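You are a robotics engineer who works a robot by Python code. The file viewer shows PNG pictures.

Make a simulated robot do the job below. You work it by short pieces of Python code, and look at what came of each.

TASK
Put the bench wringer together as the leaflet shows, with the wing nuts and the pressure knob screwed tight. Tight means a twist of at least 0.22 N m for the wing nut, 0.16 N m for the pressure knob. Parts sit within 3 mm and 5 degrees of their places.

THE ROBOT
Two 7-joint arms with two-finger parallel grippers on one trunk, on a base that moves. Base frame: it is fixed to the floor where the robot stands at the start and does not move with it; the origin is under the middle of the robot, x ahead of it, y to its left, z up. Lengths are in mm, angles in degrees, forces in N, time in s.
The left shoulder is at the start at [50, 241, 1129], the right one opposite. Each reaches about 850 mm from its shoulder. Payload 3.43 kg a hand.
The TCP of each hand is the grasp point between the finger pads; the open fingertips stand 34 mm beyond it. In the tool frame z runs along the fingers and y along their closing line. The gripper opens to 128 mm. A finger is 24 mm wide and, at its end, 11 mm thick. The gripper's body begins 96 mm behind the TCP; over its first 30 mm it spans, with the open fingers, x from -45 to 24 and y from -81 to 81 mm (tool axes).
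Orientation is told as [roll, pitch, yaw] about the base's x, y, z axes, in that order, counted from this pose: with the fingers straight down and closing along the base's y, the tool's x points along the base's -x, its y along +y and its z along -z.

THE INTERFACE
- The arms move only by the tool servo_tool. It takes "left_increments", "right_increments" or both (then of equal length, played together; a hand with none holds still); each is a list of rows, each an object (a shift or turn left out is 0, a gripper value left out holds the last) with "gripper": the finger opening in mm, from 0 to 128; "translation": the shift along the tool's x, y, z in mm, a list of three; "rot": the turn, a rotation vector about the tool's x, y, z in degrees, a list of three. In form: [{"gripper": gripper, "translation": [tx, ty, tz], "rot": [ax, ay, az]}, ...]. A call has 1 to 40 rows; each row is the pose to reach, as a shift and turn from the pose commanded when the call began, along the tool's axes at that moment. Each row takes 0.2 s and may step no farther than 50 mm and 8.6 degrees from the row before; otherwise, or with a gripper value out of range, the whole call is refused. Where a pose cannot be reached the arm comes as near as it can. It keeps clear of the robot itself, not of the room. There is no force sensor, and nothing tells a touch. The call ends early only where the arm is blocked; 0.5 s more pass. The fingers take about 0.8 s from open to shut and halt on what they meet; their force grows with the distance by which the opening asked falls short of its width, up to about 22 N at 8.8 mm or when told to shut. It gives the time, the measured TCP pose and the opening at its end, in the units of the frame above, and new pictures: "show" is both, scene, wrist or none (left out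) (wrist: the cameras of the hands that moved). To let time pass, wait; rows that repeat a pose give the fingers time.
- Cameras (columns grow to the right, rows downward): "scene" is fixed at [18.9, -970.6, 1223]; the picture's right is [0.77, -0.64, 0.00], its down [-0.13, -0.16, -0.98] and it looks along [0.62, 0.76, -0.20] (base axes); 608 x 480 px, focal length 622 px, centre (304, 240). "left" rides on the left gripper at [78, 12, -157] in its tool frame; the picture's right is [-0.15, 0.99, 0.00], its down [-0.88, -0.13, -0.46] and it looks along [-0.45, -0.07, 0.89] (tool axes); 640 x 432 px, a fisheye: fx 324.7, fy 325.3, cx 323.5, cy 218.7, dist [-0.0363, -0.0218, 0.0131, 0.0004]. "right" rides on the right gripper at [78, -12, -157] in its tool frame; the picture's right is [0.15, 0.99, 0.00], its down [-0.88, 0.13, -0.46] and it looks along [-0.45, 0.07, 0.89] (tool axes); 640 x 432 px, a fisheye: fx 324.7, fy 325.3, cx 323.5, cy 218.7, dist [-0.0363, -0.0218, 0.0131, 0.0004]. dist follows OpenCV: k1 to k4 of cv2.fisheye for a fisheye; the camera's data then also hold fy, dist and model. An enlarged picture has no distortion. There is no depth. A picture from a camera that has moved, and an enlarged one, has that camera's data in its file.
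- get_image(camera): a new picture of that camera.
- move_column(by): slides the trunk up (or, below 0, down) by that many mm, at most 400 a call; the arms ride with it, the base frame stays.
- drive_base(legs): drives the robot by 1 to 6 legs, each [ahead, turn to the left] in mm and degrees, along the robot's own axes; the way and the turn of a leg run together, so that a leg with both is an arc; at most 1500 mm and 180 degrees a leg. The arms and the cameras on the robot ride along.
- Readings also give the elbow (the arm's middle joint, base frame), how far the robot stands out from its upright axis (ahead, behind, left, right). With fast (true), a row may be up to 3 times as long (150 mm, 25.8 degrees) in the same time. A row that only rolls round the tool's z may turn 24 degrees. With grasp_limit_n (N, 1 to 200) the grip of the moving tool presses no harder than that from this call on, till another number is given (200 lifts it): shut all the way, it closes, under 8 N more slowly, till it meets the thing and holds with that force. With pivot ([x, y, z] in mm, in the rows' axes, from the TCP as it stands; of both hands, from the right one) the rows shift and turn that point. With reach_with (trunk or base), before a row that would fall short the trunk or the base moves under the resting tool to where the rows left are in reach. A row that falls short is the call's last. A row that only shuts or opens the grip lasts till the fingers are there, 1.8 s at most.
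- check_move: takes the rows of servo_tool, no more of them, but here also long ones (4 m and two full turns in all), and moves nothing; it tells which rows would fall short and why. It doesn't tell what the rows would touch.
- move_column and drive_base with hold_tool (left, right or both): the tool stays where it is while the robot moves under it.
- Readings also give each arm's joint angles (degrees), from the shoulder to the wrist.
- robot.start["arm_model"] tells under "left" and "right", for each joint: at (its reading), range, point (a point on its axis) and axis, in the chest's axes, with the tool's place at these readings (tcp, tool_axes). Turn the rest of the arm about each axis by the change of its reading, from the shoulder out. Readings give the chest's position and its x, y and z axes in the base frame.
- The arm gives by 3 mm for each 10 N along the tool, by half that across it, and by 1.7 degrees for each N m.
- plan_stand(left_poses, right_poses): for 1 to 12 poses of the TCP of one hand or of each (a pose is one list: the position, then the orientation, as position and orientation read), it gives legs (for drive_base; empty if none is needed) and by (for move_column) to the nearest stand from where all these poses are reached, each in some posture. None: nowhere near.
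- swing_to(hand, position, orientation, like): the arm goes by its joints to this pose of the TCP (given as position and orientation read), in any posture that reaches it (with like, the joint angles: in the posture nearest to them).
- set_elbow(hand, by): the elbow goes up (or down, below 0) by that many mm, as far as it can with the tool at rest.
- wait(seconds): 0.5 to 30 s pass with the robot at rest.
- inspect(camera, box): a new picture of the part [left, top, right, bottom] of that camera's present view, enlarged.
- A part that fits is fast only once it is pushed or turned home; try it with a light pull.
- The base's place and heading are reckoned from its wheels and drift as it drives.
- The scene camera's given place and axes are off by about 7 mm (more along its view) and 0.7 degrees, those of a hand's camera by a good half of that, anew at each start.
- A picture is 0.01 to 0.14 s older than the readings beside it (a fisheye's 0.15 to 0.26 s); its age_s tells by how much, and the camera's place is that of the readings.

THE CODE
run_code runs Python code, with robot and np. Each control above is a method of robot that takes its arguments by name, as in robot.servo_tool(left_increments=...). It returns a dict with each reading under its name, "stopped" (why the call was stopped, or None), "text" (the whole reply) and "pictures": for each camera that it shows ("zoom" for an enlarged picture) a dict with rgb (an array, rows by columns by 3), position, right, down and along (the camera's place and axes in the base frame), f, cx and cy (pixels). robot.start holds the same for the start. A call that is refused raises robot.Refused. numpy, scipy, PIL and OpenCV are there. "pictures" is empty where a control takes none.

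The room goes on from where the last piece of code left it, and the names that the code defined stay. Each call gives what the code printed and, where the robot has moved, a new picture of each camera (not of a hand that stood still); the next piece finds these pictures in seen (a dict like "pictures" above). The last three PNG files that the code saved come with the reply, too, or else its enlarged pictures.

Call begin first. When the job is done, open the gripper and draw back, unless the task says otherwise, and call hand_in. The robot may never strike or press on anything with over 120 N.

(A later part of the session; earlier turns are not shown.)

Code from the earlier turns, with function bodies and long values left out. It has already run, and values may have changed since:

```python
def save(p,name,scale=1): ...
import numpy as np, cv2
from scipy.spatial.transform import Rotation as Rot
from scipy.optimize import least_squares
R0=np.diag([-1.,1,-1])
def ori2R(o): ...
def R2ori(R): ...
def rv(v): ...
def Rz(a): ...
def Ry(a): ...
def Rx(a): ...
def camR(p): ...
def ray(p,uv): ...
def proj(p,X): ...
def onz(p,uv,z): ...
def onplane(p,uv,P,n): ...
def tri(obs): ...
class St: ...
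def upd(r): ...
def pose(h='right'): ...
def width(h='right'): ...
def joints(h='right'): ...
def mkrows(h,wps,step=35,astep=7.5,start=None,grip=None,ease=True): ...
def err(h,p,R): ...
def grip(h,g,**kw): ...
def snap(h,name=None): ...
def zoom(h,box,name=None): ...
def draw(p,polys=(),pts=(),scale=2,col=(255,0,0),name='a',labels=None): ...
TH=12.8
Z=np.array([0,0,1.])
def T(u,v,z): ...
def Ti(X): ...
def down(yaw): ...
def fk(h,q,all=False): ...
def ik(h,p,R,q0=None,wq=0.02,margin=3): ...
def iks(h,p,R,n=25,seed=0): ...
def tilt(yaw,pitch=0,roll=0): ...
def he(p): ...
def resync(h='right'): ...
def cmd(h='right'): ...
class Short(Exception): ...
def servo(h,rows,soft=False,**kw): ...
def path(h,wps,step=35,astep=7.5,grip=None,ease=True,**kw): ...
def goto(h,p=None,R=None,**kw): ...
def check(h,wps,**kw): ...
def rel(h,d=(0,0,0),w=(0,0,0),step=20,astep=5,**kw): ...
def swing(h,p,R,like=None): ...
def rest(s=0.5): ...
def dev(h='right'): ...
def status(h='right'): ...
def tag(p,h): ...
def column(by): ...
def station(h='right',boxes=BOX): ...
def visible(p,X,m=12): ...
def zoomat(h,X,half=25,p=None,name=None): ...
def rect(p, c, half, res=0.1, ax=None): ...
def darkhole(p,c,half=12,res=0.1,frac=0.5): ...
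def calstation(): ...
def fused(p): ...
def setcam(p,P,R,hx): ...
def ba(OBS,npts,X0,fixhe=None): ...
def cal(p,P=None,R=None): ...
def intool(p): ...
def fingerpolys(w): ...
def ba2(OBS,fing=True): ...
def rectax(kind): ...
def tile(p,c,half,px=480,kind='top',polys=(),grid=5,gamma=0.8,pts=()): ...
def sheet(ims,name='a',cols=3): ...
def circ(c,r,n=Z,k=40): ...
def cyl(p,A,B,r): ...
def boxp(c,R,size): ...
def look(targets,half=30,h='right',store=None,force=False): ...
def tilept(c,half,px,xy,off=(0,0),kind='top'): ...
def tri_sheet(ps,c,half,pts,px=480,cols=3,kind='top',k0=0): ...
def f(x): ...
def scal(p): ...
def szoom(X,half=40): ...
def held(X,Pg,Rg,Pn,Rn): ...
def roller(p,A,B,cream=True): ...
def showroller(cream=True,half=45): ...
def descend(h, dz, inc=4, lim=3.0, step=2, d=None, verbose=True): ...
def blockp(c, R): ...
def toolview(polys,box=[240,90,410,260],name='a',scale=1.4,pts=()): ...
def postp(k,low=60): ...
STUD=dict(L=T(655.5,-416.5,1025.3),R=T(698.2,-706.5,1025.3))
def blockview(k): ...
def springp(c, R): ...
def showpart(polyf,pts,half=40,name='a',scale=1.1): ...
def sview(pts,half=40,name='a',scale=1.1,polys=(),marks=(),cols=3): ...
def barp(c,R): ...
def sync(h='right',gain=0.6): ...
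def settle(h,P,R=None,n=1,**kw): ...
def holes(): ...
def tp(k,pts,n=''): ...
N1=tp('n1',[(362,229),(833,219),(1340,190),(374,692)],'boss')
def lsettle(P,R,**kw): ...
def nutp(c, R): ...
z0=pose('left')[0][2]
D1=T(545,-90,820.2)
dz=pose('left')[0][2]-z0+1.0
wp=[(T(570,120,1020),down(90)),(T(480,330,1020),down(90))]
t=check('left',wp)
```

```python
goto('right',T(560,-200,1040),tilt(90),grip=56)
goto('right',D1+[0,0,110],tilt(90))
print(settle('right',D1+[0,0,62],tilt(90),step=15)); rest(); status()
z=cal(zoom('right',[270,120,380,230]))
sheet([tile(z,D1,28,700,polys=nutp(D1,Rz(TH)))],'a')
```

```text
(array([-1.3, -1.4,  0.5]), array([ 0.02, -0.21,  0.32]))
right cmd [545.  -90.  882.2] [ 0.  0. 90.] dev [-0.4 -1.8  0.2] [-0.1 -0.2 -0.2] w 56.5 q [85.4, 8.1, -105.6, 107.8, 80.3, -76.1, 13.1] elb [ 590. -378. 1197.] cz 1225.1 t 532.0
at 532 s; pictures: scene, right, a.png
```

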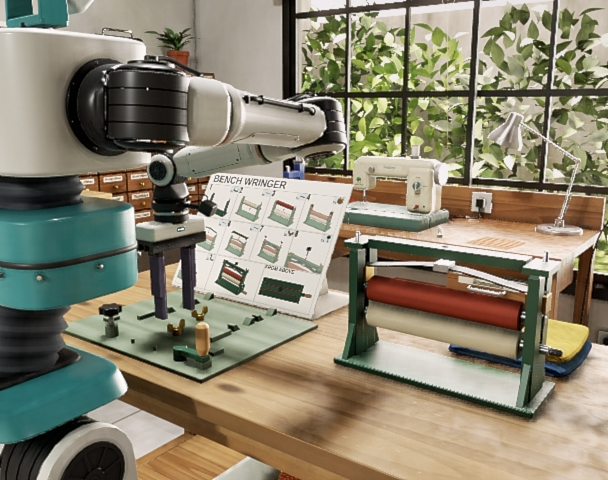

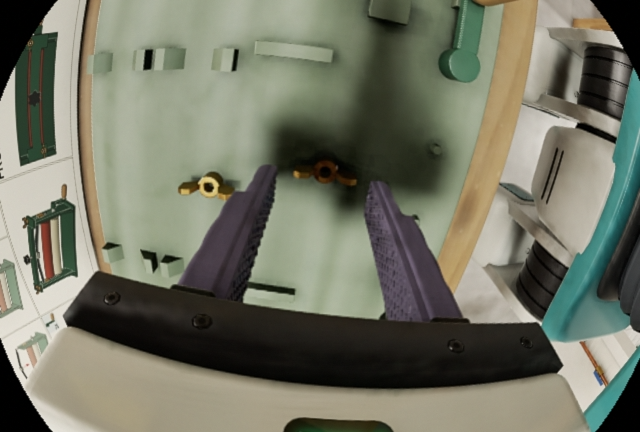

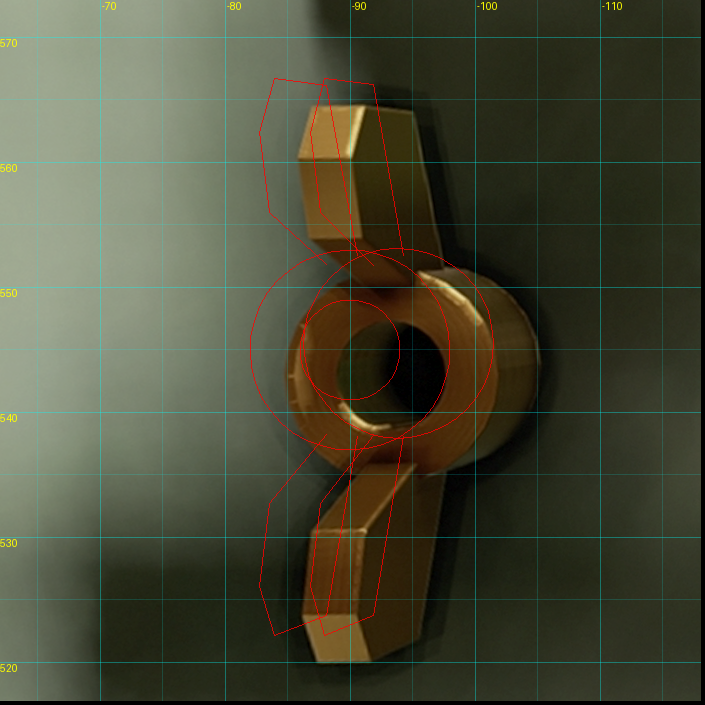

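```python
src=r'''
def samp(polys,ds=0.7):
    P=[];D=[]
    for pl in polys:
        pl=np.array(pl,float)
        for a,b in zip(pl[:-1],pl[1:]):
            L=np.linalg.norm(b-a); n=max(1,int(round(L/ds)))
            for s_ in (np.arange(n)+.5)/n: P.append(a+(b-a)*s_); D.append((b-a)/L)
    return np.array(P),np.array(D)
def efit(ps,P0,D0,c,R,sig=(3,3,1.0,0.01,0.01,3),rng=(2.0,1.2,0.7,0.5,0.4),verbose=False):
    # P0,D0: edge samples in the part's frame; sig: prior on shift (frame of R) and turn
    ps=ps if isinstance(ps,list) else [ps]; x=np.zeros(6); sig=np.array(sig,float)
    def pose_(x): return c+R@x[:3],R@rv(x[3:])
    ims=[cv2.GaussianBlur(np.sqrt(p['rgb'].astype(np.float32)),(0,0),1.2) for p in ps]
    for r_mm in rng:
        cc,RR=pose_(x); items=[]
        for p,im in zip(ps,ims):
            k=p['f']/np.linalg.norm(cc-p['position']); r=r_mm*k
            uv=proj(p,cc+P0@RR.T); t=proj(p,cc+(P0+0.1*D0)@RR.T)-uv; t/=np.linalg.norm(t,axis=1)[:,None]+1e-9; n=np.c_[-t[:,1],t[:,0]]
            ss=np.arange(-r-1,r+1.01,0.5); pr=0
            for o in(-2,0,2):
                Q=(uv[:,None]+o*t[:,None]+ss[None,:,None]*n[:,None]).astype(np.float32)
                pr=pr+cv2.remap(im,Q[...,0],Q[...,1],cv2.INTER_LINEAR,borderMode=cv2.BORDER_REPLICATE)
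            g=np.linalg.norm(np.gradient(pr,axis=1),axis=2)/3; g=g*np.exp(-0.5*(ss/(1.2*r))**2); j=g.argmax(1); gm=g.max(1)
            w=np.clip(gm/0.15,0,1)*(j>1)*(j<len(ss)-2)
            items.append((p,uv+ss[j][:,None]*n,n,w,k))
        def f(x):
            cc,RR=pose_(x); out=[x/sig]
            for p,q,n,w,k in items: out.append(w*((proj(p,cc+P0@RR.T)-q)*n).sum(1)/k/(0.3*r_mm))
            return np.concatenate(out)
        s=least_squares(f,x,loss='cauchy',x_scale=sig); x=s.x
    e=np.median(abs(s.fun[6:]))*0.3*r_mm
    return pose_(x)+(x,e)
def nutp(c,R):
    out=[circ(c,8.4,R[:,2]),circ(c,4.2,R[:,2]),circ(c-11.5*R[:,2],8.4,R[:,2])]
    for s_ in(1,-1):
        for t in(2,-2):
            out.append([c+R@[s_*a,t,b] for a,b in [(7.8,-7),(21.1,0),(21.1,10.7),(17,13.7),(11,11.7),(6.8,0)]])
    return out
def _nutedges():
    I=np.eye(3); out=[]
    for a0 in(35,215):
        t=np.radians(np.linspace(a0,a0+110,14)); out.append(np.c_[8.4*np.cos(t),8.4*np.sin(t),0*t])
    out.append(circ(np.zeros(3),4.2))
    for s_ in(1,-1):
        for t in(2,-2): out.append([[s_*a,t,b] for a,b in [(21.1,10.7),(17,13.7),(11,11.7)]])
        for a,b in [(21.1,10.7),(17,13.7),(11,11.7)]: out.append([[s_*a,2,b],[s_*a,-2,b]])
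    return samp(out,0.6)
NE=_nutedges()
'''
open('h6.py','w').write(src); exec(src)
c,R,x,e=efit(z,*NE,T(543.1,-93.3,820.2),Rz(TH+0.5)); print(Ti(c),x,e)
Nc=c.copy(); Nc[2]=820.2
goto('right',Nc+[0,0,29]+T(0.4,1.2,0),tilt(90.5),step=10); rest(); status()
RNT=np.array([[0,-1,0],[-1,0,0],[0,0,-1.]])
def nut_in_tool(c0,name='a',sig=(3,3,1.0,0.01,0.01,3),R0=None):
    z=intool(zoom('right',[272,135,372,235])); c,R,x,e=efit(z,*NE,np.array(c0,float),RNT if R0 is None else R0,sig)
    print('nut in tool',c,'turn',np.degrees(Rot.from_matrix(R@RNT.T).as_rotvec()),'e',round(e,3))
    if name: draw(z,nutp(c,R),scale=1.2,name=name)
    return c,R
P,R=fused(snap('right')); ct,Rt=nut_in_tool(R.T@(Nc-P)); print(R.T@(Nc-P))
```

```text
[543.11 -93.72 821.67] [ 0.   -0.42  1.47 -0.   -0.    0.06] 0.03958074461215491
right cmd [543.5 -92.5 849.2] [ 0.   0.  90.5] dev [0.9 0.1 1.1] [ 0.1 -0.2 -0.2] w 56.5 q [82.0, 7.6, -108.5, 105.8, 76.4, -73.7, 12.5] elb [ 588. -376. 1174.] cz 1225.1 t 534.1
nut in tool [ 1.99  0.66 28.51] turn [-0.    0.   -0.12] e 0.06
[ 2.34  1.08 29.72]
at 534 s; pictures: scene, right, a.png
```

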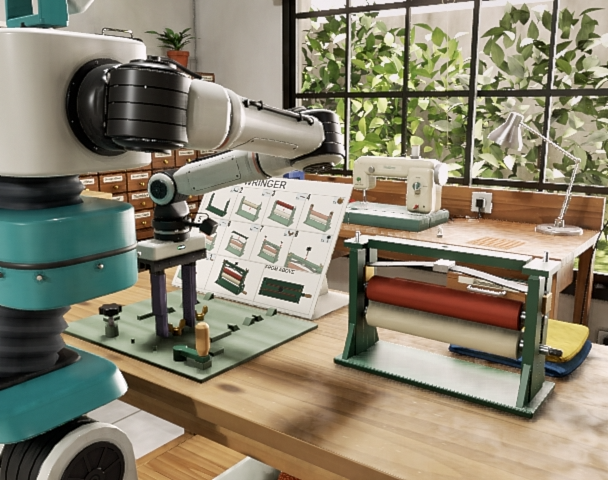

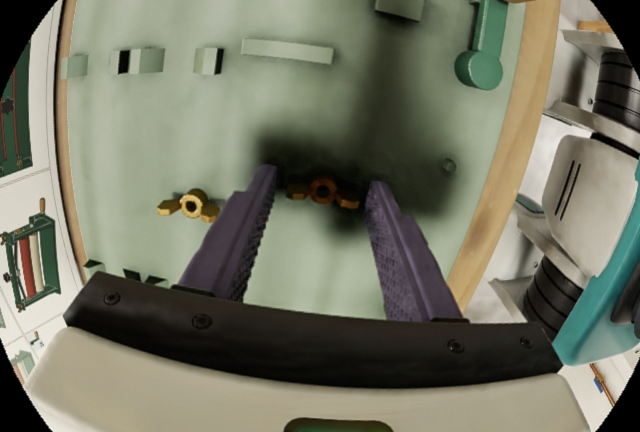

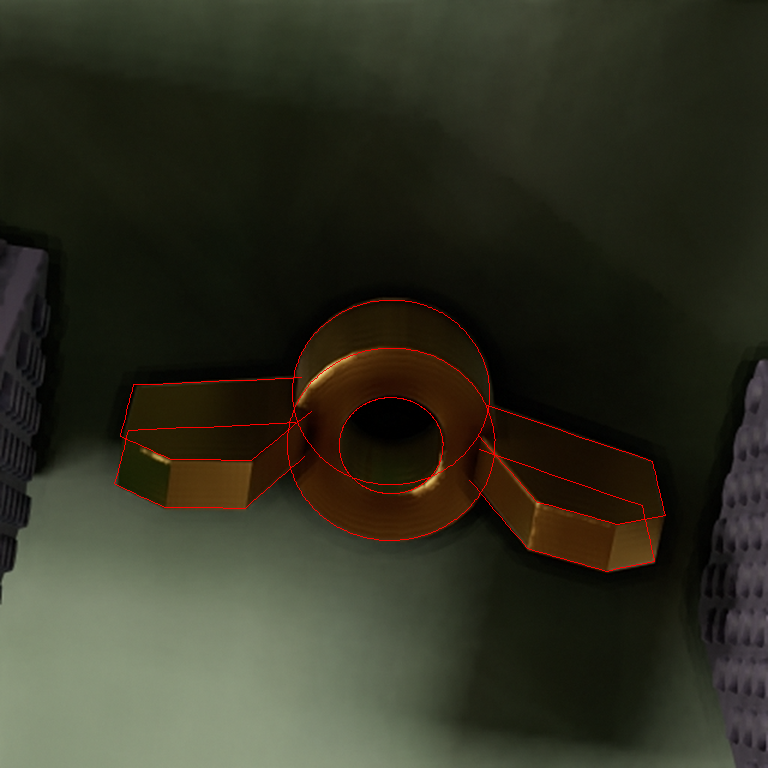

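```python
def tmove(t=(0,0,0),w=(0,0,0),h='right',**kw): return servo(h,[dict(translation=[float(a) for a in t],rot=[float(a) for a in w])],**kw)
AX=np.array([0.1,0.4])
def centre_nut(ct,zoff=0.6,n=5):
    for i in range(n):
        ex=ct[0]-0.41*zoff-AX[0]; ey=ct[1]-AX[1]
        if abs(ex)<0.22 and abs(ey)<0.7: break
        tmove([ex,ey if abs(ey)>0.4 else 0,0]); rest(); ct,Rt=nut_in_tool([ct[0]-0.7*ex,ct[1]-0.5*ey,ct[2]+0.5],None)
    return ct
ct=centre_nut(ct); status()
print(grip('right',0)); rest()
ct,Rt=nut_in_tool([ct[0],0.4,ct[2]+0.5],None)
rel('right',[0,0,12],step=4); rel('right',[0,0,60]); rest()
ct,Rt=nut_in_tool([ct[0],0.4,ct[2]+0.5],'a',sig=(3,3,1,3,3,3))
```

```text
nut in tool [ 2.01  0.7  28.67] turn [ 0.    0.   -0.11] e 0.062
nut in tool [ 4.44 -0.44 25.07] turn [0.   0.   0.16] e 0.05
nut in tool [ 1.57 -0.14 24.7 ] turn [0.   0.   0.37] e 0.046
nut in tool [ 0.71  0.71 24.3 ] turn [0.   0.   0.49] e 0.049
nut in tool [ 0.42  1.06 23.76] turn [0.   0.   0.48] e 0.051
right cmd [ 545.  -101.5  849.2] [ 0.   0.  90.5] dev [0.7 1.  1.3] [ 0.  -0.3 -0.1] w 56.5 q [82.1, 9.1, -108.7, 106.9, 76.1, -73.5, 12.1] elb [ 587. -384. 1176.] cz 1225.1 t 539.2
40.8
nut in tool [ 1.74 -1.07 20.66] turn [ 0.    0.   -0.48] e 0.064
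nut in tool [ 1.02 -1.1  22.23] turn [9.05 0.31 4.52] e 0.051
at 544 s; pictures: scene, right, a.png
```

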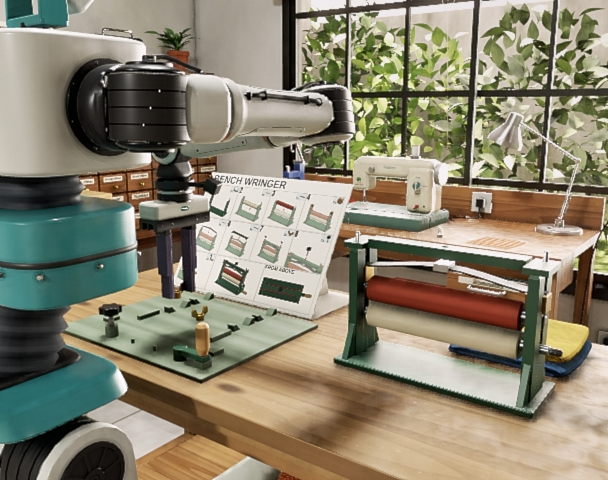

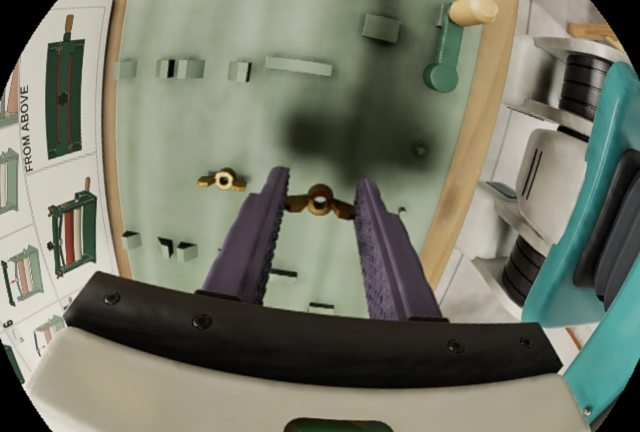

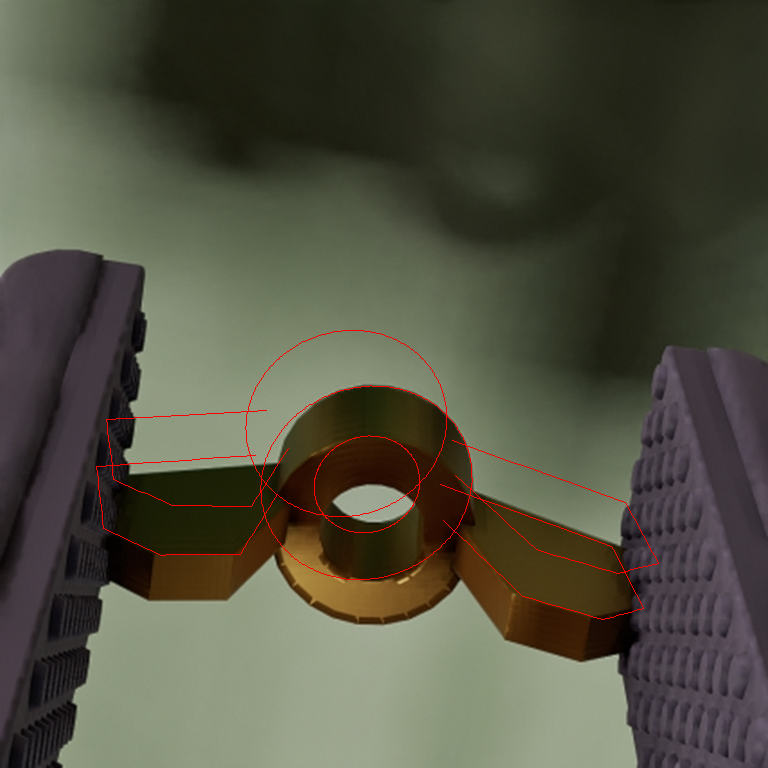

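```python
src=r'''
def coarse(p,P0,D0,c,R,rad=8,ds=0.4,turns=(0,)):
    im=cv2.GaussianBlur(np.sqrt(p['rgb'].astype(np.float32)),(0,0),2.0)
    gx=cv2.Sobel(im,cv2.CV_32F,1,0)/8; gy=cv2.Sobel(im,cv2.CV_32F,0,1)/8; best=(-1,None,None)
    g=np.arange(-rad,rad+.01,ds); sh=np.array([(a,b,0) for a in g for b in g])
    for tw in turns:
        RR=R@Rz(tw); X=c+P0@RR.T
        uv0=proj(p,X); t=proj(p,X+0.1*D0@RR.T)-uv0; t/=np.linalg.norm(t,axis=1)[:,None]+1e-9; n=np.c_[-t[:,1],t[:,0]]
        Q=proj(p,X[None]+(sh@R.T)[:,None]).astype(np.float32)
        a=cv2.remap(gx,Q[...,0],Q[...,1],cv2.INTER_LINEAR); b=cv2.remap(gy,Q[...,0],Q[...,1],cv2.INTER_LINEAR)
        sc=np.minimum(np.linalg.norm(a*n[None,:,0,None]+b*n[None,:,1,None],axis=2),0.3).mean(1); k=sc.argmax()
        if sc[k]>best[0]: best=(sc[k],c+R@sh[k],RR)
    return best
def _nutedges():
    out=[]
    for a0 in(35,215):
        t=np.radians(np.linspace(a0,a0+110,14)); out.append(np.c_[8.45*np.cos(t),8.45*np.sin(t),0*t])
    out.append(circ(np.zeros(3),4.2))
    for s_ in(1,-1):
        for t in(2,-2): out.append([[s_*a,t,b] for a,b in [(21.2,10.7),(17.05,13.7),(11,11.7)]])
        for a,b in [(21.2,10.7),(17.05,13.7),(11,11.7)]: out.append([[s_*a,2,b],[s_*a,-2,b]])
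    # side facing the camera (nut -y) : lower rim and wing underside
    t=np.radians(np.linspace(215,325,14)); out.append(np.c_[8.45*np.cos(t),8.45*np.sin(t),0*t-11.5])
    for s_ in(1,-1): out.append([[s_*9,-2,-6.4],[s_*21.2,-2,0]])
    return samp(out,0.6)
NE=_nutedges()
def nut_in_tool(c0,name='a',sig=(3,3,1.0,0.01,0.01,3),turns=(0,),rad=8,quiet=False):
    z=intool(zoom('right',[272,135,372,235]))
    sc,c,R=coarse(z,*NE,np.array(c0,float),RNT,rad=rad,turns=turns)
    c,R,x,e=efit(z,*NE,c,R,sig,rng=(0.9,0.6,0.4,0.4))
    if not quiet: print('nut in tool',c,'turn',np.degrees(Rot.from_matrix(R@RNT.T).as_rotvec()),'e',round(e,3),'sc',round(float(sc),3))
    if name: draw(z,nutp(c,R),scale=1.0,name=name)
    return c,R
'''
open('h7.py','w').write(src); exec(src)
ct,Rt=nut_in_tool([0,0.4,29],'a',sig=(3,3,1,3,3,3))
rel('right',[0,0,-60],step=15); rel('right',[0,0,-12.5],step=3); rest(); status(); grip('right',56); rest()
c0,_=nut_in_tool([0,0.4,29],None)
for d in [-2,-1,-1,-1,-1,1,1,1,1,-1,-1,-1]:
    tmove([d,0,0]); rest(); c1,_=nut_in_tool([0,0.4,29],None,quiet=True); print(d,c1,(c0-c1).round(2),joints(),dev()[0]); c0=c1
```

```text
nut in tool [-6.02  0.37 28.83] turn [-0.2   0.54 -0.15] e 0.044 sc 0.287
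right cmd [ 545.  -101.5  848.7] [ 0.   0.  90.5] dev [-1.  -0.6  1.2] [ 0.2 -0.2 -0.1] w 40.8 q [82.5, 9.4, -108.5, 107.5, 76.3, -73.7, 12.3] elb [ 587. -385. 1174.] cz 1221.9 t 547.2
nut in tool [-6.71  0.84 27.63] turn [-0.    0.83 -0.18] e 0.053 sc 0.276
-2 [-4.5   0.57 27.99] [-2.21  0.27 -0.36] [  82.3    9.1 -108.5  107.1   76.3  -73.7   12.2] [-0.43 -0.32  0.9 ]
-1 [-3.43  0.48 27.88] [-1.07  0.09  0.11] [  82.3    9.  -108.4  106.9   76.3  -73.7   12.2] [-0.06 -1.09 -0.1 ]
-1 [-2.78  1.23 27.85] [-0.65 -0.75  0.02] [  82.3    8.9 -108.4  106.7   76.4  -73.7   12.1] [ 1.52 -1.94 -0.3 ]
-1 [-1.91  0.51 27.88] [-0.87  0.73 -0.03] [  82.2    8.7 -108.3  106.7   76.4  -73.8   12.2] [ 0.95 -0.96 -0.3 ]
-1 [ 0.03  0.8  28.82] [-1.94 -0.29 -0.94] [  82.3    8.4 -108.2  106.4   76.5  -73.9   12.2] [ 1.13 -0.77  2.  ]
1 [-0.07  0.89 28.87] [ 0.1  -0.09 -0.05] [  82.3    8.4 -108.2  106.4   76.5  -73.9   12.2] [1.2  0.11 2.  ]
1 [-1.56  0.67 27.81] [1.49 0.22 1.06] [  82.2    8.6 -108.3  106.6   76.3  -73.8   12.2] [-0.63 -0.12 -0.4 ]
1 [-2.88  0.44 27.64] [1.32 0.23 0.17] [  82.2    8.9 -108.4  106.8   76.3  -73.8   12.2] [0.27 0.37 0.5 ]
1 [-3.65  1.07 27.61] [ 0.77 -0.63  0.02] [  82.2    9.1 -108.4  106.9   76.3  -73.8   12.1] [ 1.47 -0.54 -0.3 ]
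-1 [-3.67  1.14 27.51] [ 0.02 -0.07  0.1 ] [  82.2    9.1 -108.4  106.9   76.3  -73.8   12.1] [ 1.48 -1.54 -0.3 ]
-1 [-2.89  0.51 27.64] [-0.78  0.63 -0.13] [  82.2    8.9 -108.3  106.8   76.3  -73.8   12.2] [-0.5  -1.37 -0.1 ]
-1 [-1.03  0.25 27.8 ] [-1.86  0.26 -0.15] [  82.1    8.5 -108.3  106.6   76.3  -73.9   12.2] [-0.19  0.32  0.4 ]
at 560 s; pictures: scene, right, a.png
```

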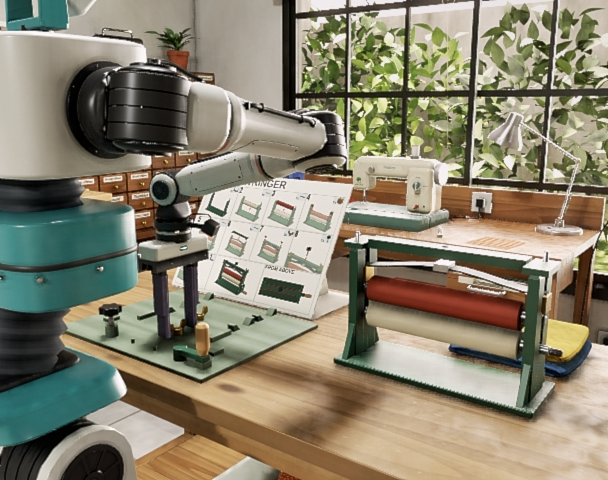

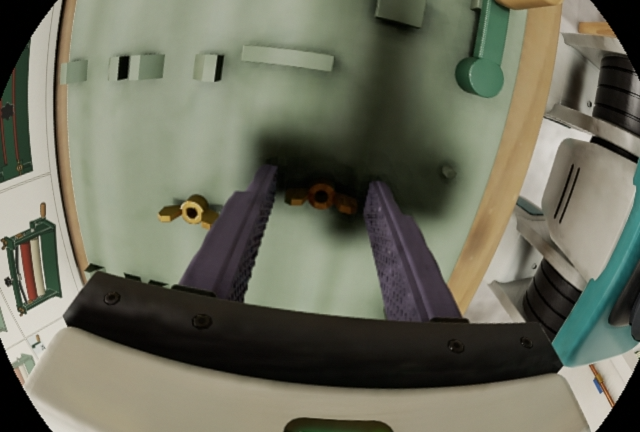

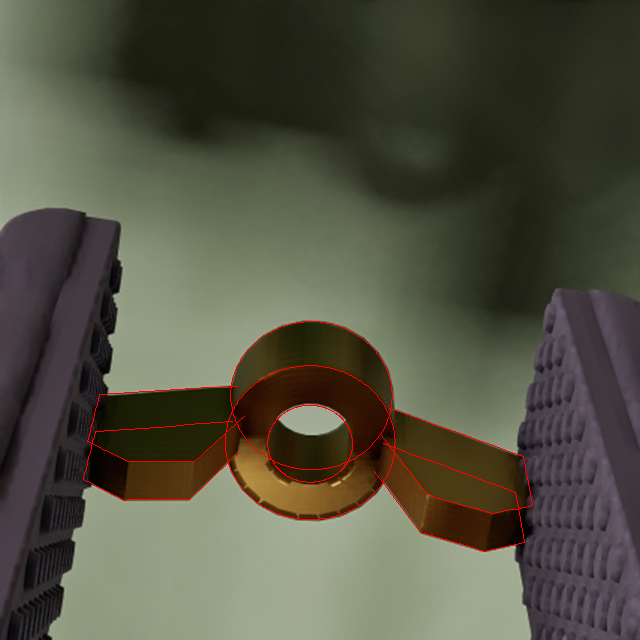

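```python
def centre_nut(n=10,tol=0.28):
    for i in range(n):
        ct,Rt=nut_in_tool([0,0.4,29],None)
        ex=ct[0]-0.2-AX[0]; ey=ct[1]-AX[1]
        if abs(ex)<tol and abs(ey)<0.8: break
        tmove([0.75*ex if abs(ex)>=tol else 0,0.7*ey if abs(ey)>0.6 else 0,0]); rest()
    return ct
ct=centre_nut(); status()
print(grip('right',0)); rest()
rel('right',[0,0,12],step=4); rel('right',[0,0,60]); rest()
ct,Rt=nut_in_tool([0,0.4,29],'a',sig=(3,3,1,3,3,3))
```

```text
nut in tool [-1.    0.25 27.74] turn [-0.    0.94 -0.16] e 0.045 sc 0.282
nut in tool [-0.43  1.04 27.78] turn [-0.    0.94 -0.14] e 0.048 sc 0.265
nut in tool [-0.19 -0.48 27.76] turn [-0.    0.93 -0.16] e 0.041 sc 0.285
nut in tool [ 0.2   1.13 27.81] turn [-0.    0.89 -0.15] e 0.041 sc 0.284
right cmd [545.1 -94.6 848.7] [ 0.   0.  90.5] dev [ 1.4 -1.2 -0.9] [ 0.1 -0.2 -0.1] w 56.1 q [82.1, 8.3, -108.2, 106.2, 76.4, -73.9, 12.1] elb [ 587. -379. 1173.] cz 1221.9 t 563.2
40.8
nut in tool [ 0.3   0.32 27.47] turn [ 0.19  0.54 -0.19] e 0.038 sc 0.285
at 568 s; pictures: scene, right, a.png
```

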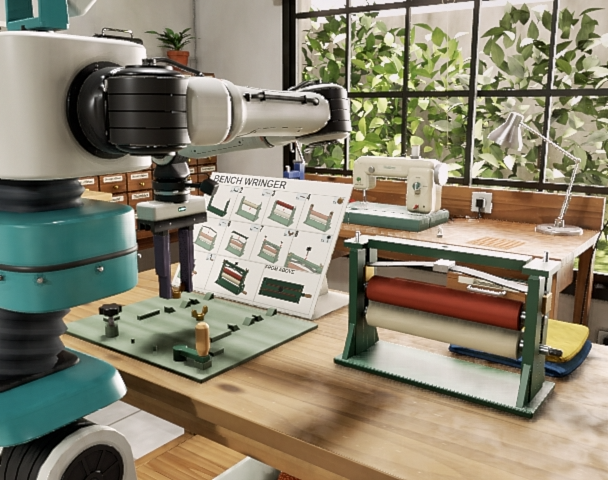

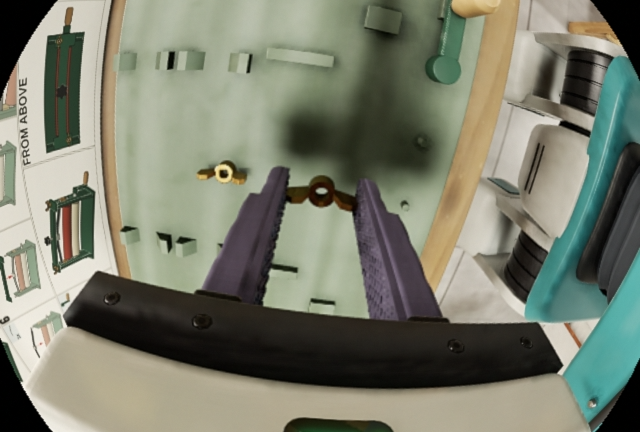

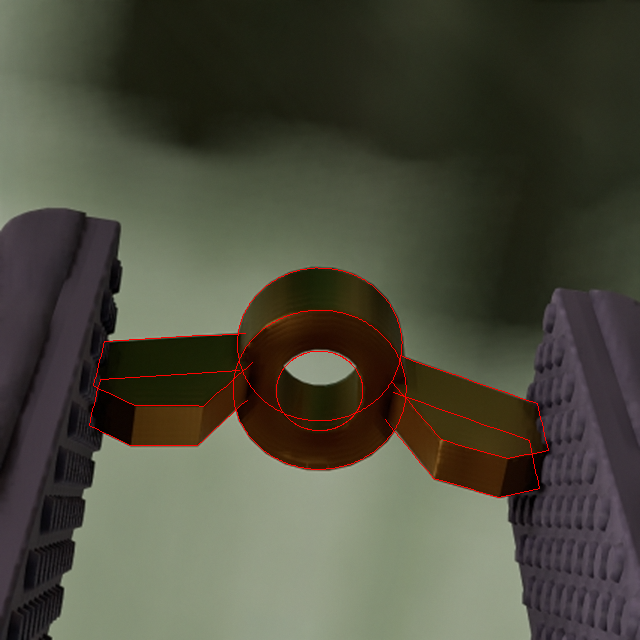

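```python
CTN=ct.copy()
goto('right',T(580,-200,1080),tilt(90))
VS={}
for yaw in (0,90,180):
    R=tilt(yaw); P=STUD['L']+[0,0,60]-R@[28,0,0]
    if yaw==0: goto('right',P+[0,0,15],tilt(45))
    goto('right',P,R); o=look(dict(L=STUD['L']+T(12,0,-16)),45,store=VS,force=True); status()
sheet([tile(p,T(672,-417,1009),42,640) for p in VS['L']],'a')
```

```text
right cmd [ 683.5 -416.5 1085.3] [ 0.  0. -0.] dev [ 0.3 -1.3 -0.4] [-0.2 -0.   0.1] w 40.8 q [107.0, 58.3, -94.1, 101.2, 100.6, -98.6, 44.6] elb [ 459. -609. 1270.] cz 1220.9 t 574.8
right cmd [ 655.5 -388.5 1085.3] [ 0.  0. 90.] dev [ 1.  -1.  -1.2] [-0.1 -0.1 -0.1] w 40.8 q [105.2, 58.5, -89.9, 108.5, 101.6, -99.8, -37.3] elb [ 461. -609. 1268.] cz 1218.8 t 578.4
right cmd [ 627.5 -416.5 1085.3] [  0.   0. 180.] dev [ 0.8  1.2 -0.1] [ 0.   0.1 -0.1] w 40.8 q [102.1, 65.7, -85.1, 114.1, 101.4, -102.5, -128.7] elb [ 430. -634. 1254.] cz 1220.3 t 582.2
at 582 s; pictures: scene, right, a.png
```

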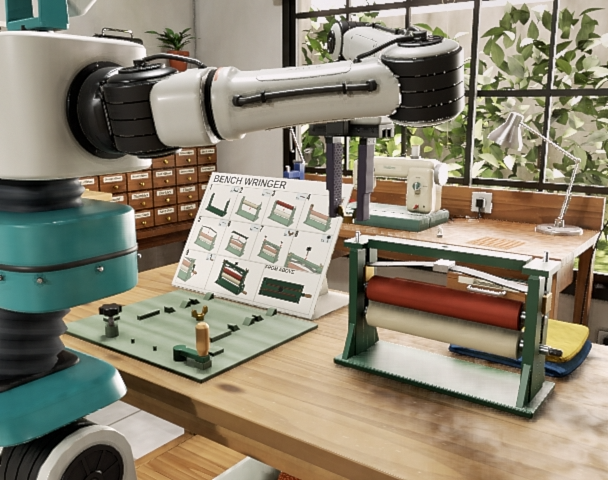

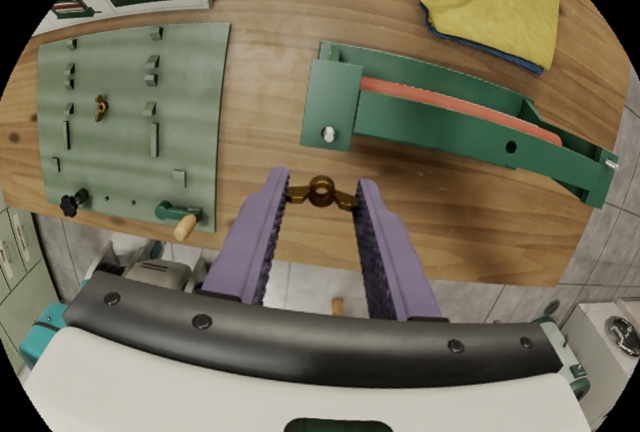

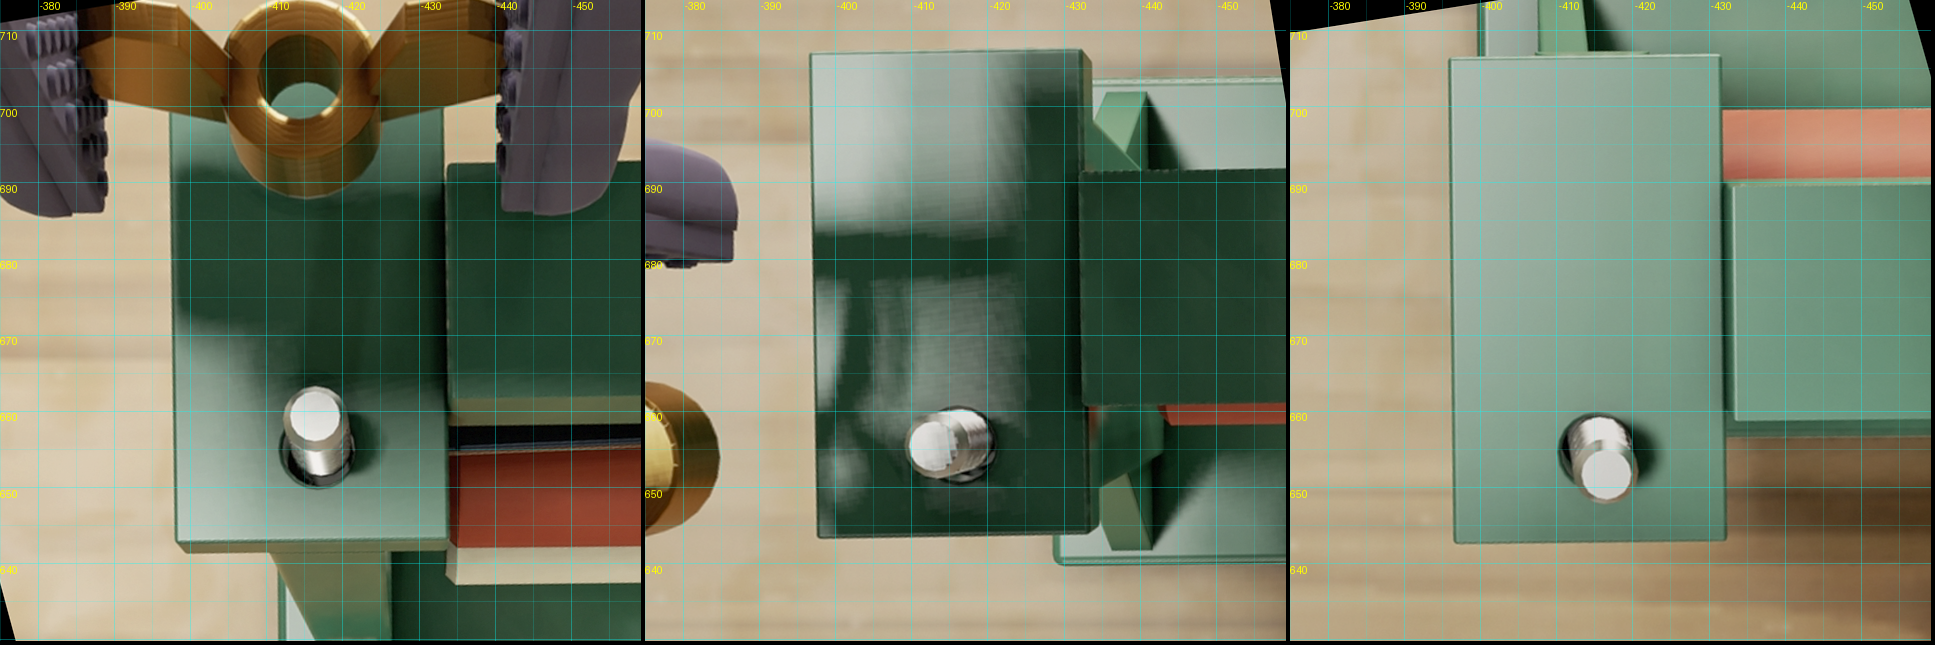

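```python
def plate_edges(sg):
    # sg=+1: left plate (outer edge toward +y)
    a,b=31.8,17.8
    return samp([[[-a,-sg*b,0],[-a,sg*b,0],[a,sg*b,0],[a,-sg*b,0]],[[-a,-sg*b,0],[-20,-sg*b,0]],[[a,-sg*b,0],[20,-sg*b,0]]],1.0)
PE=dict(L=plate_edges(1),R=plate_edges(-1))
def platep(c,R): return boxp(c,R,(63.6,35.6,0))[:1]
PL=dict(L=(T(675.0,-414.8,1009),Rz(TH+0.55)))
def studfit(k,views,guess):
    obs=[]; ims=[]
    for p,g in zip(views,guess):
        sc,c,R=coarse(p,*PE[k],*PL[k],rad=3,ds=0.3)
        c,R,x,e=efit(p,*PE[k],c,R,sig=(3,3,0.05,0.01,0.01,1),rng=(0.8,0.5,0.4)); 
        c0=onz(p,proj(p,g),1025.3)
        cs,_,xs,es=efit(p,*samp([circ(np.zeros(3),3.0)],0.4),c0,np.eye(3),sig=(1,1,0.01,.01,.01,.01),rng=(0.5,0.4,0.3))
        q=dict(p); q['position']=R.T@(p['position']-c); q['right'],q['down'],q['along']=(R.T@camR(p)).T
        obs.append((q,proj(p,cs))); print(Ti(c),R2ori(R@R0)[2]-TH,e,'stud',Ti(cs),R.T@(cs-c),es)
        ims.append(tile(p,c,42,480,polys=platep(c,R)+[circ(cs,3)],grid=0))
    X,e=tri(obs); print('stud in plate',X,e); sheet(ims,'a'); return X
SREL={}
SREL['L']=studfit('L',VS['L'],[tilept(T(672,-417,1009),42,640,xy,(645*i,0)) for i,xy in enumerate([(316,416),(932,446),(1606,474)])])
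```

```text
[ 675.   -415.29 1009.43] 0.7290748606413224 0.005183913418885119 stud [ 655.76 -417.14 1025.3 ] [-19.26  -1.6   15.87] 0.019124594843340344
[ 675.5  -415.18 1009.95] 0.7426904056078882 0.07260697366845716 stud [ 656.32 -416.5  1025.3 ] [-19.2   -1.07  15.35] 0.04390065734811374
[ 675.   -413.82 1010.41] 0.6077214313263539 0.022745381032111302 stud [ 655.48 -415.56 1025.3 ] [-19.54  -1.54  14.89] 0.012156706699467919
stud in plate [-19.24  -1.46  16.27] [0.2  0.2  0.02]
at 582 s; pictures: a.png
```

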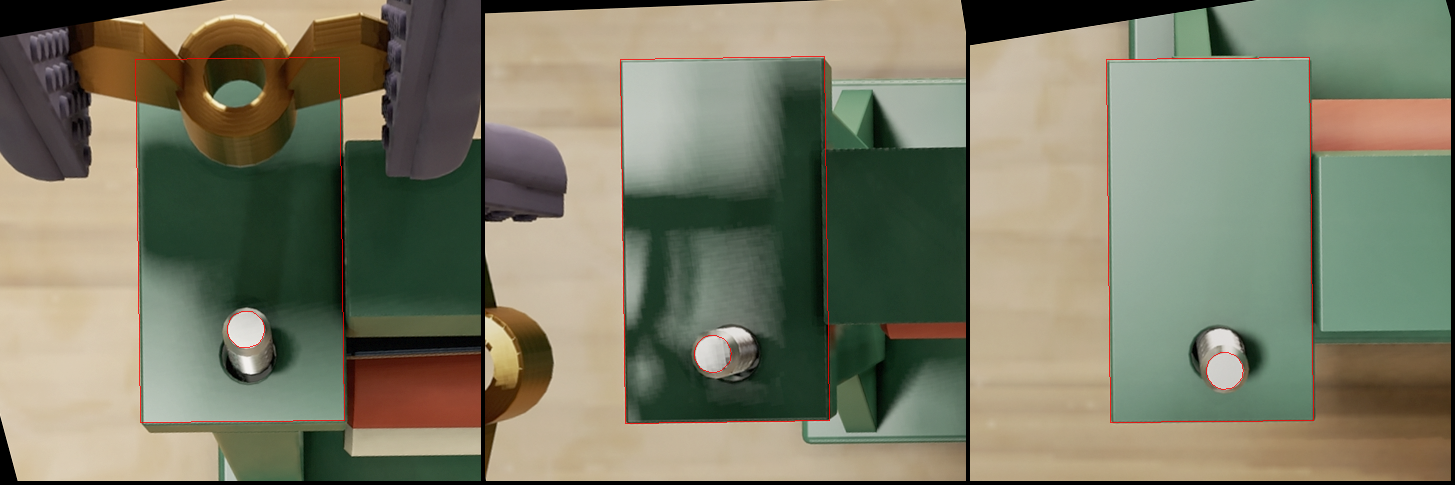

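```python
src=open('h6.py').read()
i=src.index('def efit'); j=src.index('def nutp')
new=src[i:j].replace("out=[x/sig]","out=[np.repeat(x/sig/5,25)]").replace("s.fun[6:]","s.fun[150:]").replace("def pose_(x): return c+R@x[:3],R@rv(x[3:])","fr=sig>0.06\n    def pose_(x): x=x*fr; return c+R@x[:3],R@rv(x[3:])")
open('h8.py','w').write(new); exec(new)
PL['L']=(T(675.1,-414.9,1009.2),Rz(TH+0.65))
SREL['L']=studfit('L',VS['L'],[tilept(T(672,-417,1009),42,640,xy,(645*i,0)) for i,xy in enumerate([(316,416),(932,446),(1606,474)])])
def stud_in_tool(k,name=None,quiet=False):
    z=cal(zoom('right',[245,85,405,245])); P,Rh=fused(z)
    sc,c,R=coarse(z,*PE[k],*PL[k],rad=3,ds=0.3)
    c,R,x,e=efit(z,*PE[k],c,R,sig=(3,3,0.05,0.01,0.01,0.3),rng=(0.8,0.5,0.4))
    S_=c+R@SREL[k]; st=Rh.T@(S_-P)
    if not quiet: print('stud in tool',st,'plate shift',Ti(c-PL[k][0]),'e',round(e,3),'lean',Ti(Rh[:,2])[:2]*57.3)
    if name: draw(z,platep(c,R)+cyl(z,S_,S_-[0,0,16.2],4),scale=1.3,name=name)
    return st
def align(k,tgt,n=10,tol=0.3):
    for i in range(n):
        rest(); st=stud_in_tool(k); e=st[:2]-tgt[:2]
        if np.linalg.norm(e)<tol: break
        tmove([*(0.7*e),0])
    return st
Y0=200
print(settle('right',STUD['L']+[0,0,48],tilt(Y0),step=10))
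goto('right',STUD['L']+[0,0,42.5])
st=align('L',CTN); status()
stud_in_tool('L','a'); sview([STUD['L']+[0,0,8]],25,'b')
```

```text
[ 675.06 -415.26 1009.2 ] 0.7476825501535931 0.011446407813629605 stud [ 655.76 -417.14 1025.3 ] [-19.32  -1.63  16.1 ] 0.019125489964098914
[ 675.52 -415.   1009.2 ] 0.6100493929318294 0.09766622307781171 stud [ 656.32 -416.51 1025.3 ] [-19.22  -1.31  16.1 ] 0.038870421678890675
[ 674.69 -413.76 1009.2 ] 0.6413436490514286 0.013555451632846363 stud [ 655.48 -415.56 1025.3 ] [-19.23  -1.58  16.1 ] 0.012158249097619186
stud in plate [-19.25  -1.52  16.24] [0.15 0.18 0.08]
(array([-1.3,  1.3, -1.8]), array([-0.12, -0.15, -0.26]))
stud in tool [ 0.47 -1.06 44.19] plate shift [0.91 0.43 0.  ] e 0.046 lean [-0.22  0.29]
stud in tool [-0.26  0.27 45.09] plate shift [0.3 0.1 0. ] e 0.048 lean [-0.14  0.27]
stud in tool [ 1.12  0.72 43.82] plate shift [0.35 0.08 0.  ] e 0.054 lean [-0.12  0.29]
stud in tool [ 0.95  0.87 43.48] plate shift [0.34 0.07 0.  ] e 0.048 lean [-0.14  0.31]
stud in tool [ 0.86 -0.31 43.32] plate shift [0.92 0.03 0.  ] e 0.06 lean [-0.14  0.33]
stud in tool [-0.23  0.19 44.2 ] plate shift [ 0.61 -0.29  0.  ] e 0.038 lean [-0.15  0.28]
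stud in tool [-1.2 -0.3 44.2] plate shift [-0.51 -0.26  0.  ] e 0.036 lean [-0.15  0.28]
stud in tool [ 0.63  0.44 42.96] plate shift [1.09 0.29 0.  ] e 0.052 lean [-0.11  0.3 ]
stud in tool [ 0.58  0.52 42.96] plate shift [1.1 0.3 0. ] e 0.044 lean [-0.11  0.3 ]
stud in tool [-1.59  0.46 43.52] plate shift [-0.5   0.36  0.  ] e 0.046 lean [-0.12  0.29]
right cmd [ 654.1 -416.  1067.8] [   0.    0. -160.] dev [ 1.7 -2.4  1.1] [0.28 0.1  0.2 ] w 40.8 q [98.2, 62.9, -84.5, 108.6, 97.9, -100.7, -152.2] elb [ 443. -624. 1245.] cz 1220.3 t 595.1
stud in tool [ 0.09  0.58 42.98] plate shift [-1.42 -0.42  0.  ] e 0.05 lean [-0.16  0.34]
at 595 s; pictures: scene, right, a.png, b.png
```

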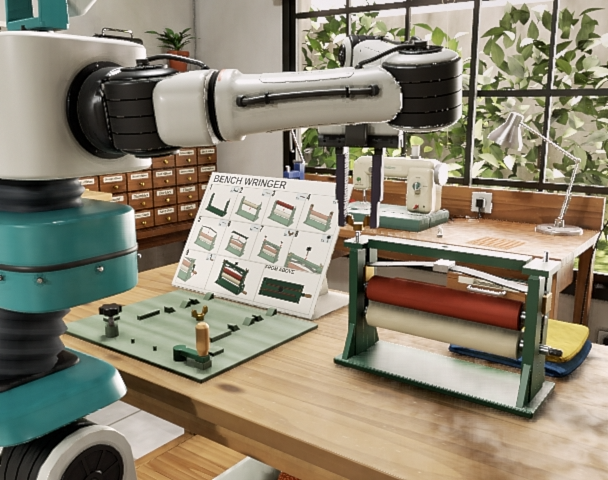

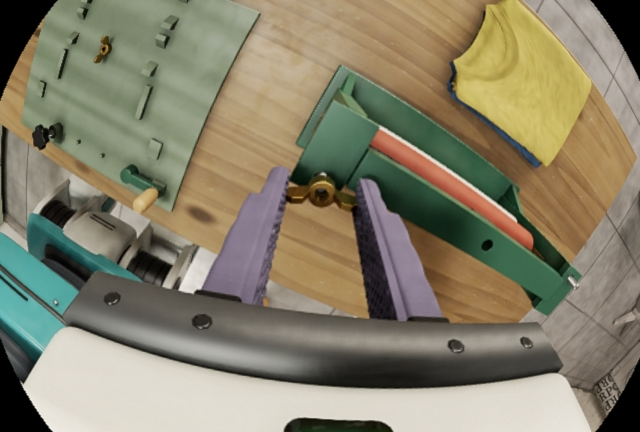

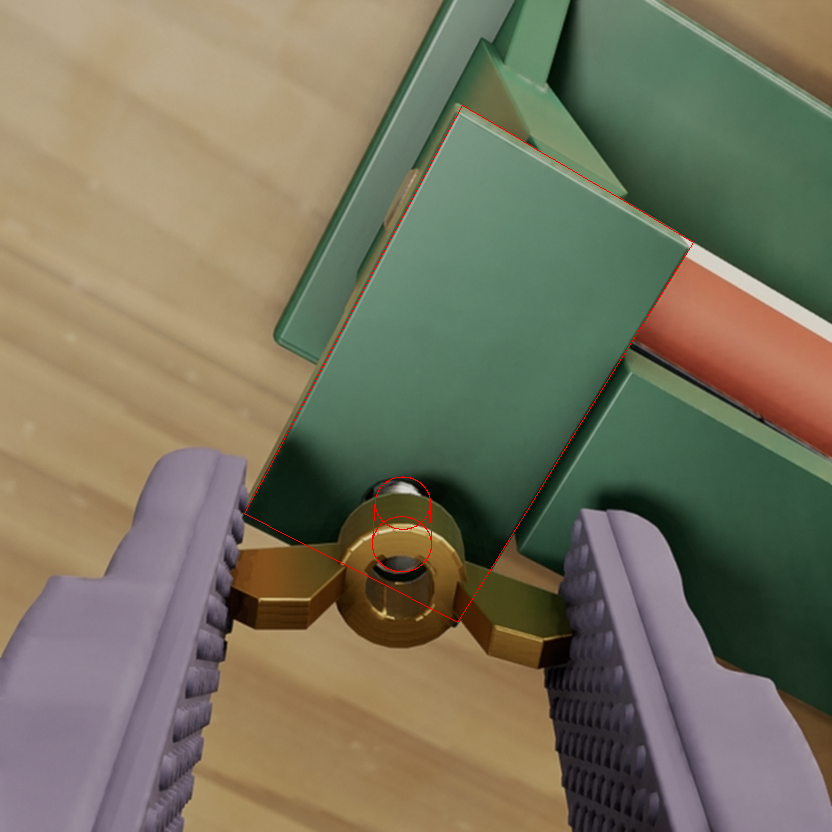

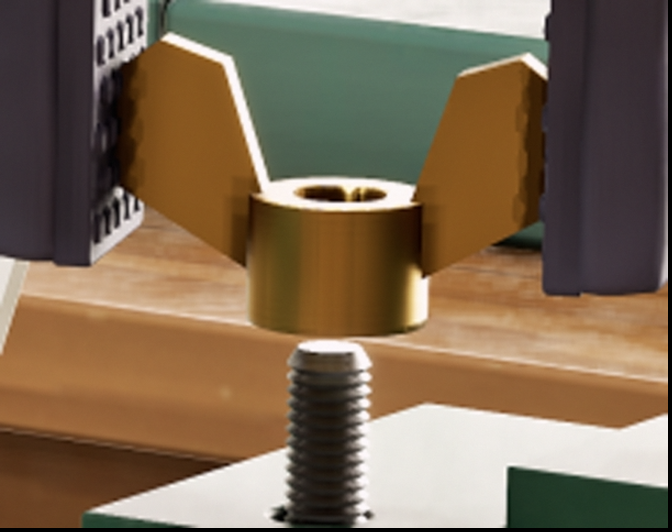

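```python
st=align('L',CTN,n=6,tol=0.45)
def zinfo(k):
    rest(); st=stud_in_tool(k,quiet=True); P,R=fused(snap('right'))
    print('cmd z %.1f  z %.1f  lag %.1f  stud in tool'%(cmd()[0][2],P[2],P[2]-cmd()[0][2]),st,'w',width(),'q7',joints()[6]); return st,P
zinfo('L')
for i in range(5):
    tmove([0,0,1.5]); st,P=zinfo('L')
    if P[2]-cmd()[0][2]>3.2: break
nut_in_tool([0,0.4,27.5],'a',sig=(3,3,1,3,3,3)); sview([STUD['L']+[0,0,4]],25,'b')
```

```text
stud in tool [ 1.53  0.2  42.91] plate shift [-0.1   0.59  0.  ] e 0.048 lean [-0.21  0.32]
stud in tool [ 1.42  0.27 43.01] plate shift [-0.13  0.57  0.  ] e 0.056 lean [-0.2   0.33]
stud in tool [ 0.24 -0.39 43.55] plate shift [ 0.56 -0.86  0.  ] e 0.053 lean [-0.13  0.24]
stud in tool [ 0.59  0.51 43.16] plate shift [ 0.93 -0.51  0.  ] e 0.05 lean [-0.12  0.3 ]
cmd z 1067.8  z 1068.6  lag 0.8  stud in tool [ 0.55  0.51 43.17] w 40.8 q7 -152.2
cmd z 1066.3  z 1068.2  lag 1.9  stud in tool [ 0.46  0.61 42.74] w 40.8 q7 -152.2
cmd z 1064.8  z 1066.6  lag 1.8  stud in tool [ 0.55  0.5  41.14] w 40.8 q7 -152.2
cmd z 1063.3  z 1066.1  lag 2.8  stud in tool [-1.37  0.56 40.69] w 40.8 q7 -152.2
cmd z 1061.8  z 1063.6  lag 1.8  stud in tool [ 0.25  1.01 38.13] w 40.8 q7 -152.2
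cmd z 1060.3  z 1061.5  lag 1.2  stud in tool [ 0.25  1.02 36.04] w 40.8 q7 -152.1
nut in tool [ 0.52  0.29 27.13] turn [ 0.22  0.8  -0.18] e 0.063 sc 0.287
at 604 s; pictures: scene, right, a.png, b.png
```

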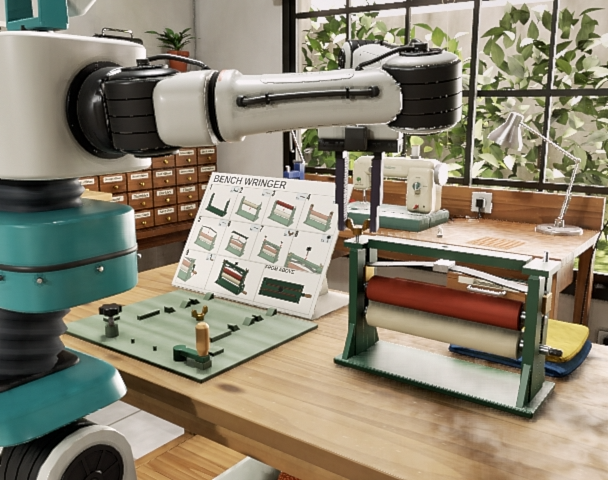

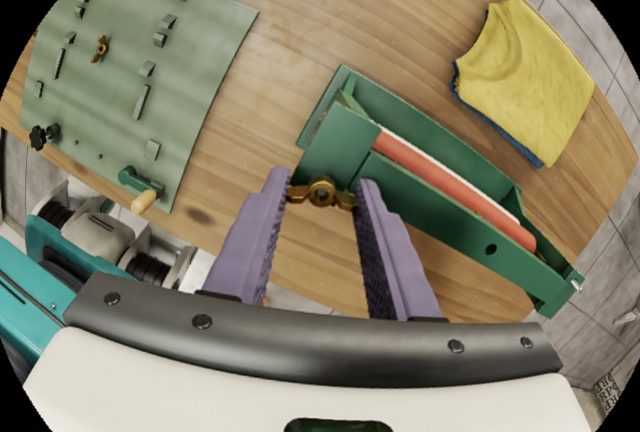

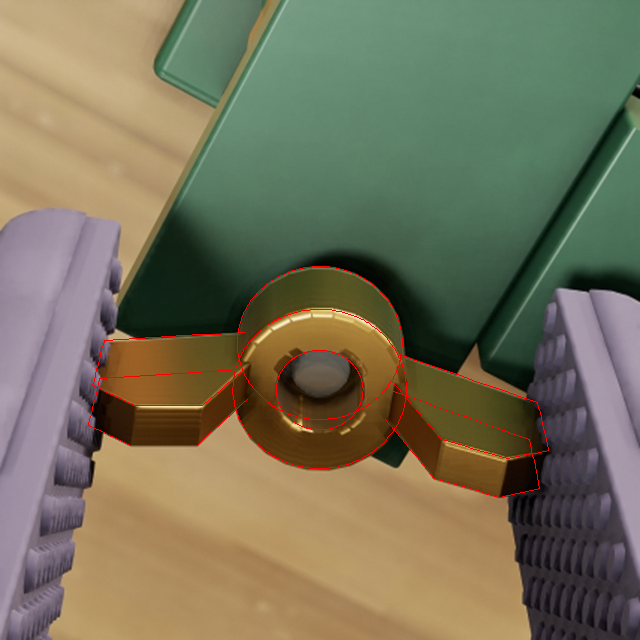

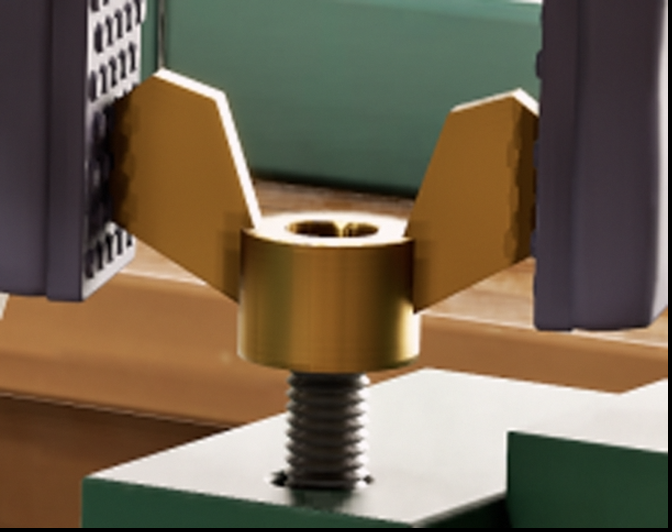

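```python
def nutz(k,name=None):
    z=szoom(STUD[k]+[0,0,-2],25); d=STUD[k]-z['position']; d[2]=0; d/=np.linalg.norm(d); ex=np.cross(d,Z)
    c=STUD[k]-8.45*d+[0,0,-5]; im,X=rect(z,c,(3,18),0.05,(ex,-Z)); im=im.astype(float)
    g=((im[...,0]-im[...,2])/(im.sum(2)+20)).mean(1); g=np.convolve(g,np.ones(5)/5,'same')
    gold=g>0.2; zs=X[:,0,2]
    idx=np.where(gold&(zs>1006))[0]
    if name: save(z,name)
    return round(float(zs[idx.max()]),2) if len(idx) else None
print(nutz('L'))
for i in range(3):
    tmove([0,0,1.2]); st,P=zinfo('L'); print(nutz('L'))
    if P[2]-cmd()[0][2]>2.8: break
sview([STUD['L']+[0,0,4]],25,'b')
```

```text
1021.05
cmd z 1059.1  z 1059.9  lag 0.8  stud in tool [ 0.23  1.04 34.5 ] w 40.8 q7 -152.2
1018.85
cmd z 1057.9  z 1059.9  lag 2.0  stud in tool [ 0.23  1.02 34.49] w 40.8 q7 -152.2
1018.9
cmd z 1056.7  z 1057.2  lag 0.5  stud in tool [-0.78  0.62 31.78] w 40.8 q7 -152.2
1016.7
at 607 s; pictures: scene, right, b.png
```

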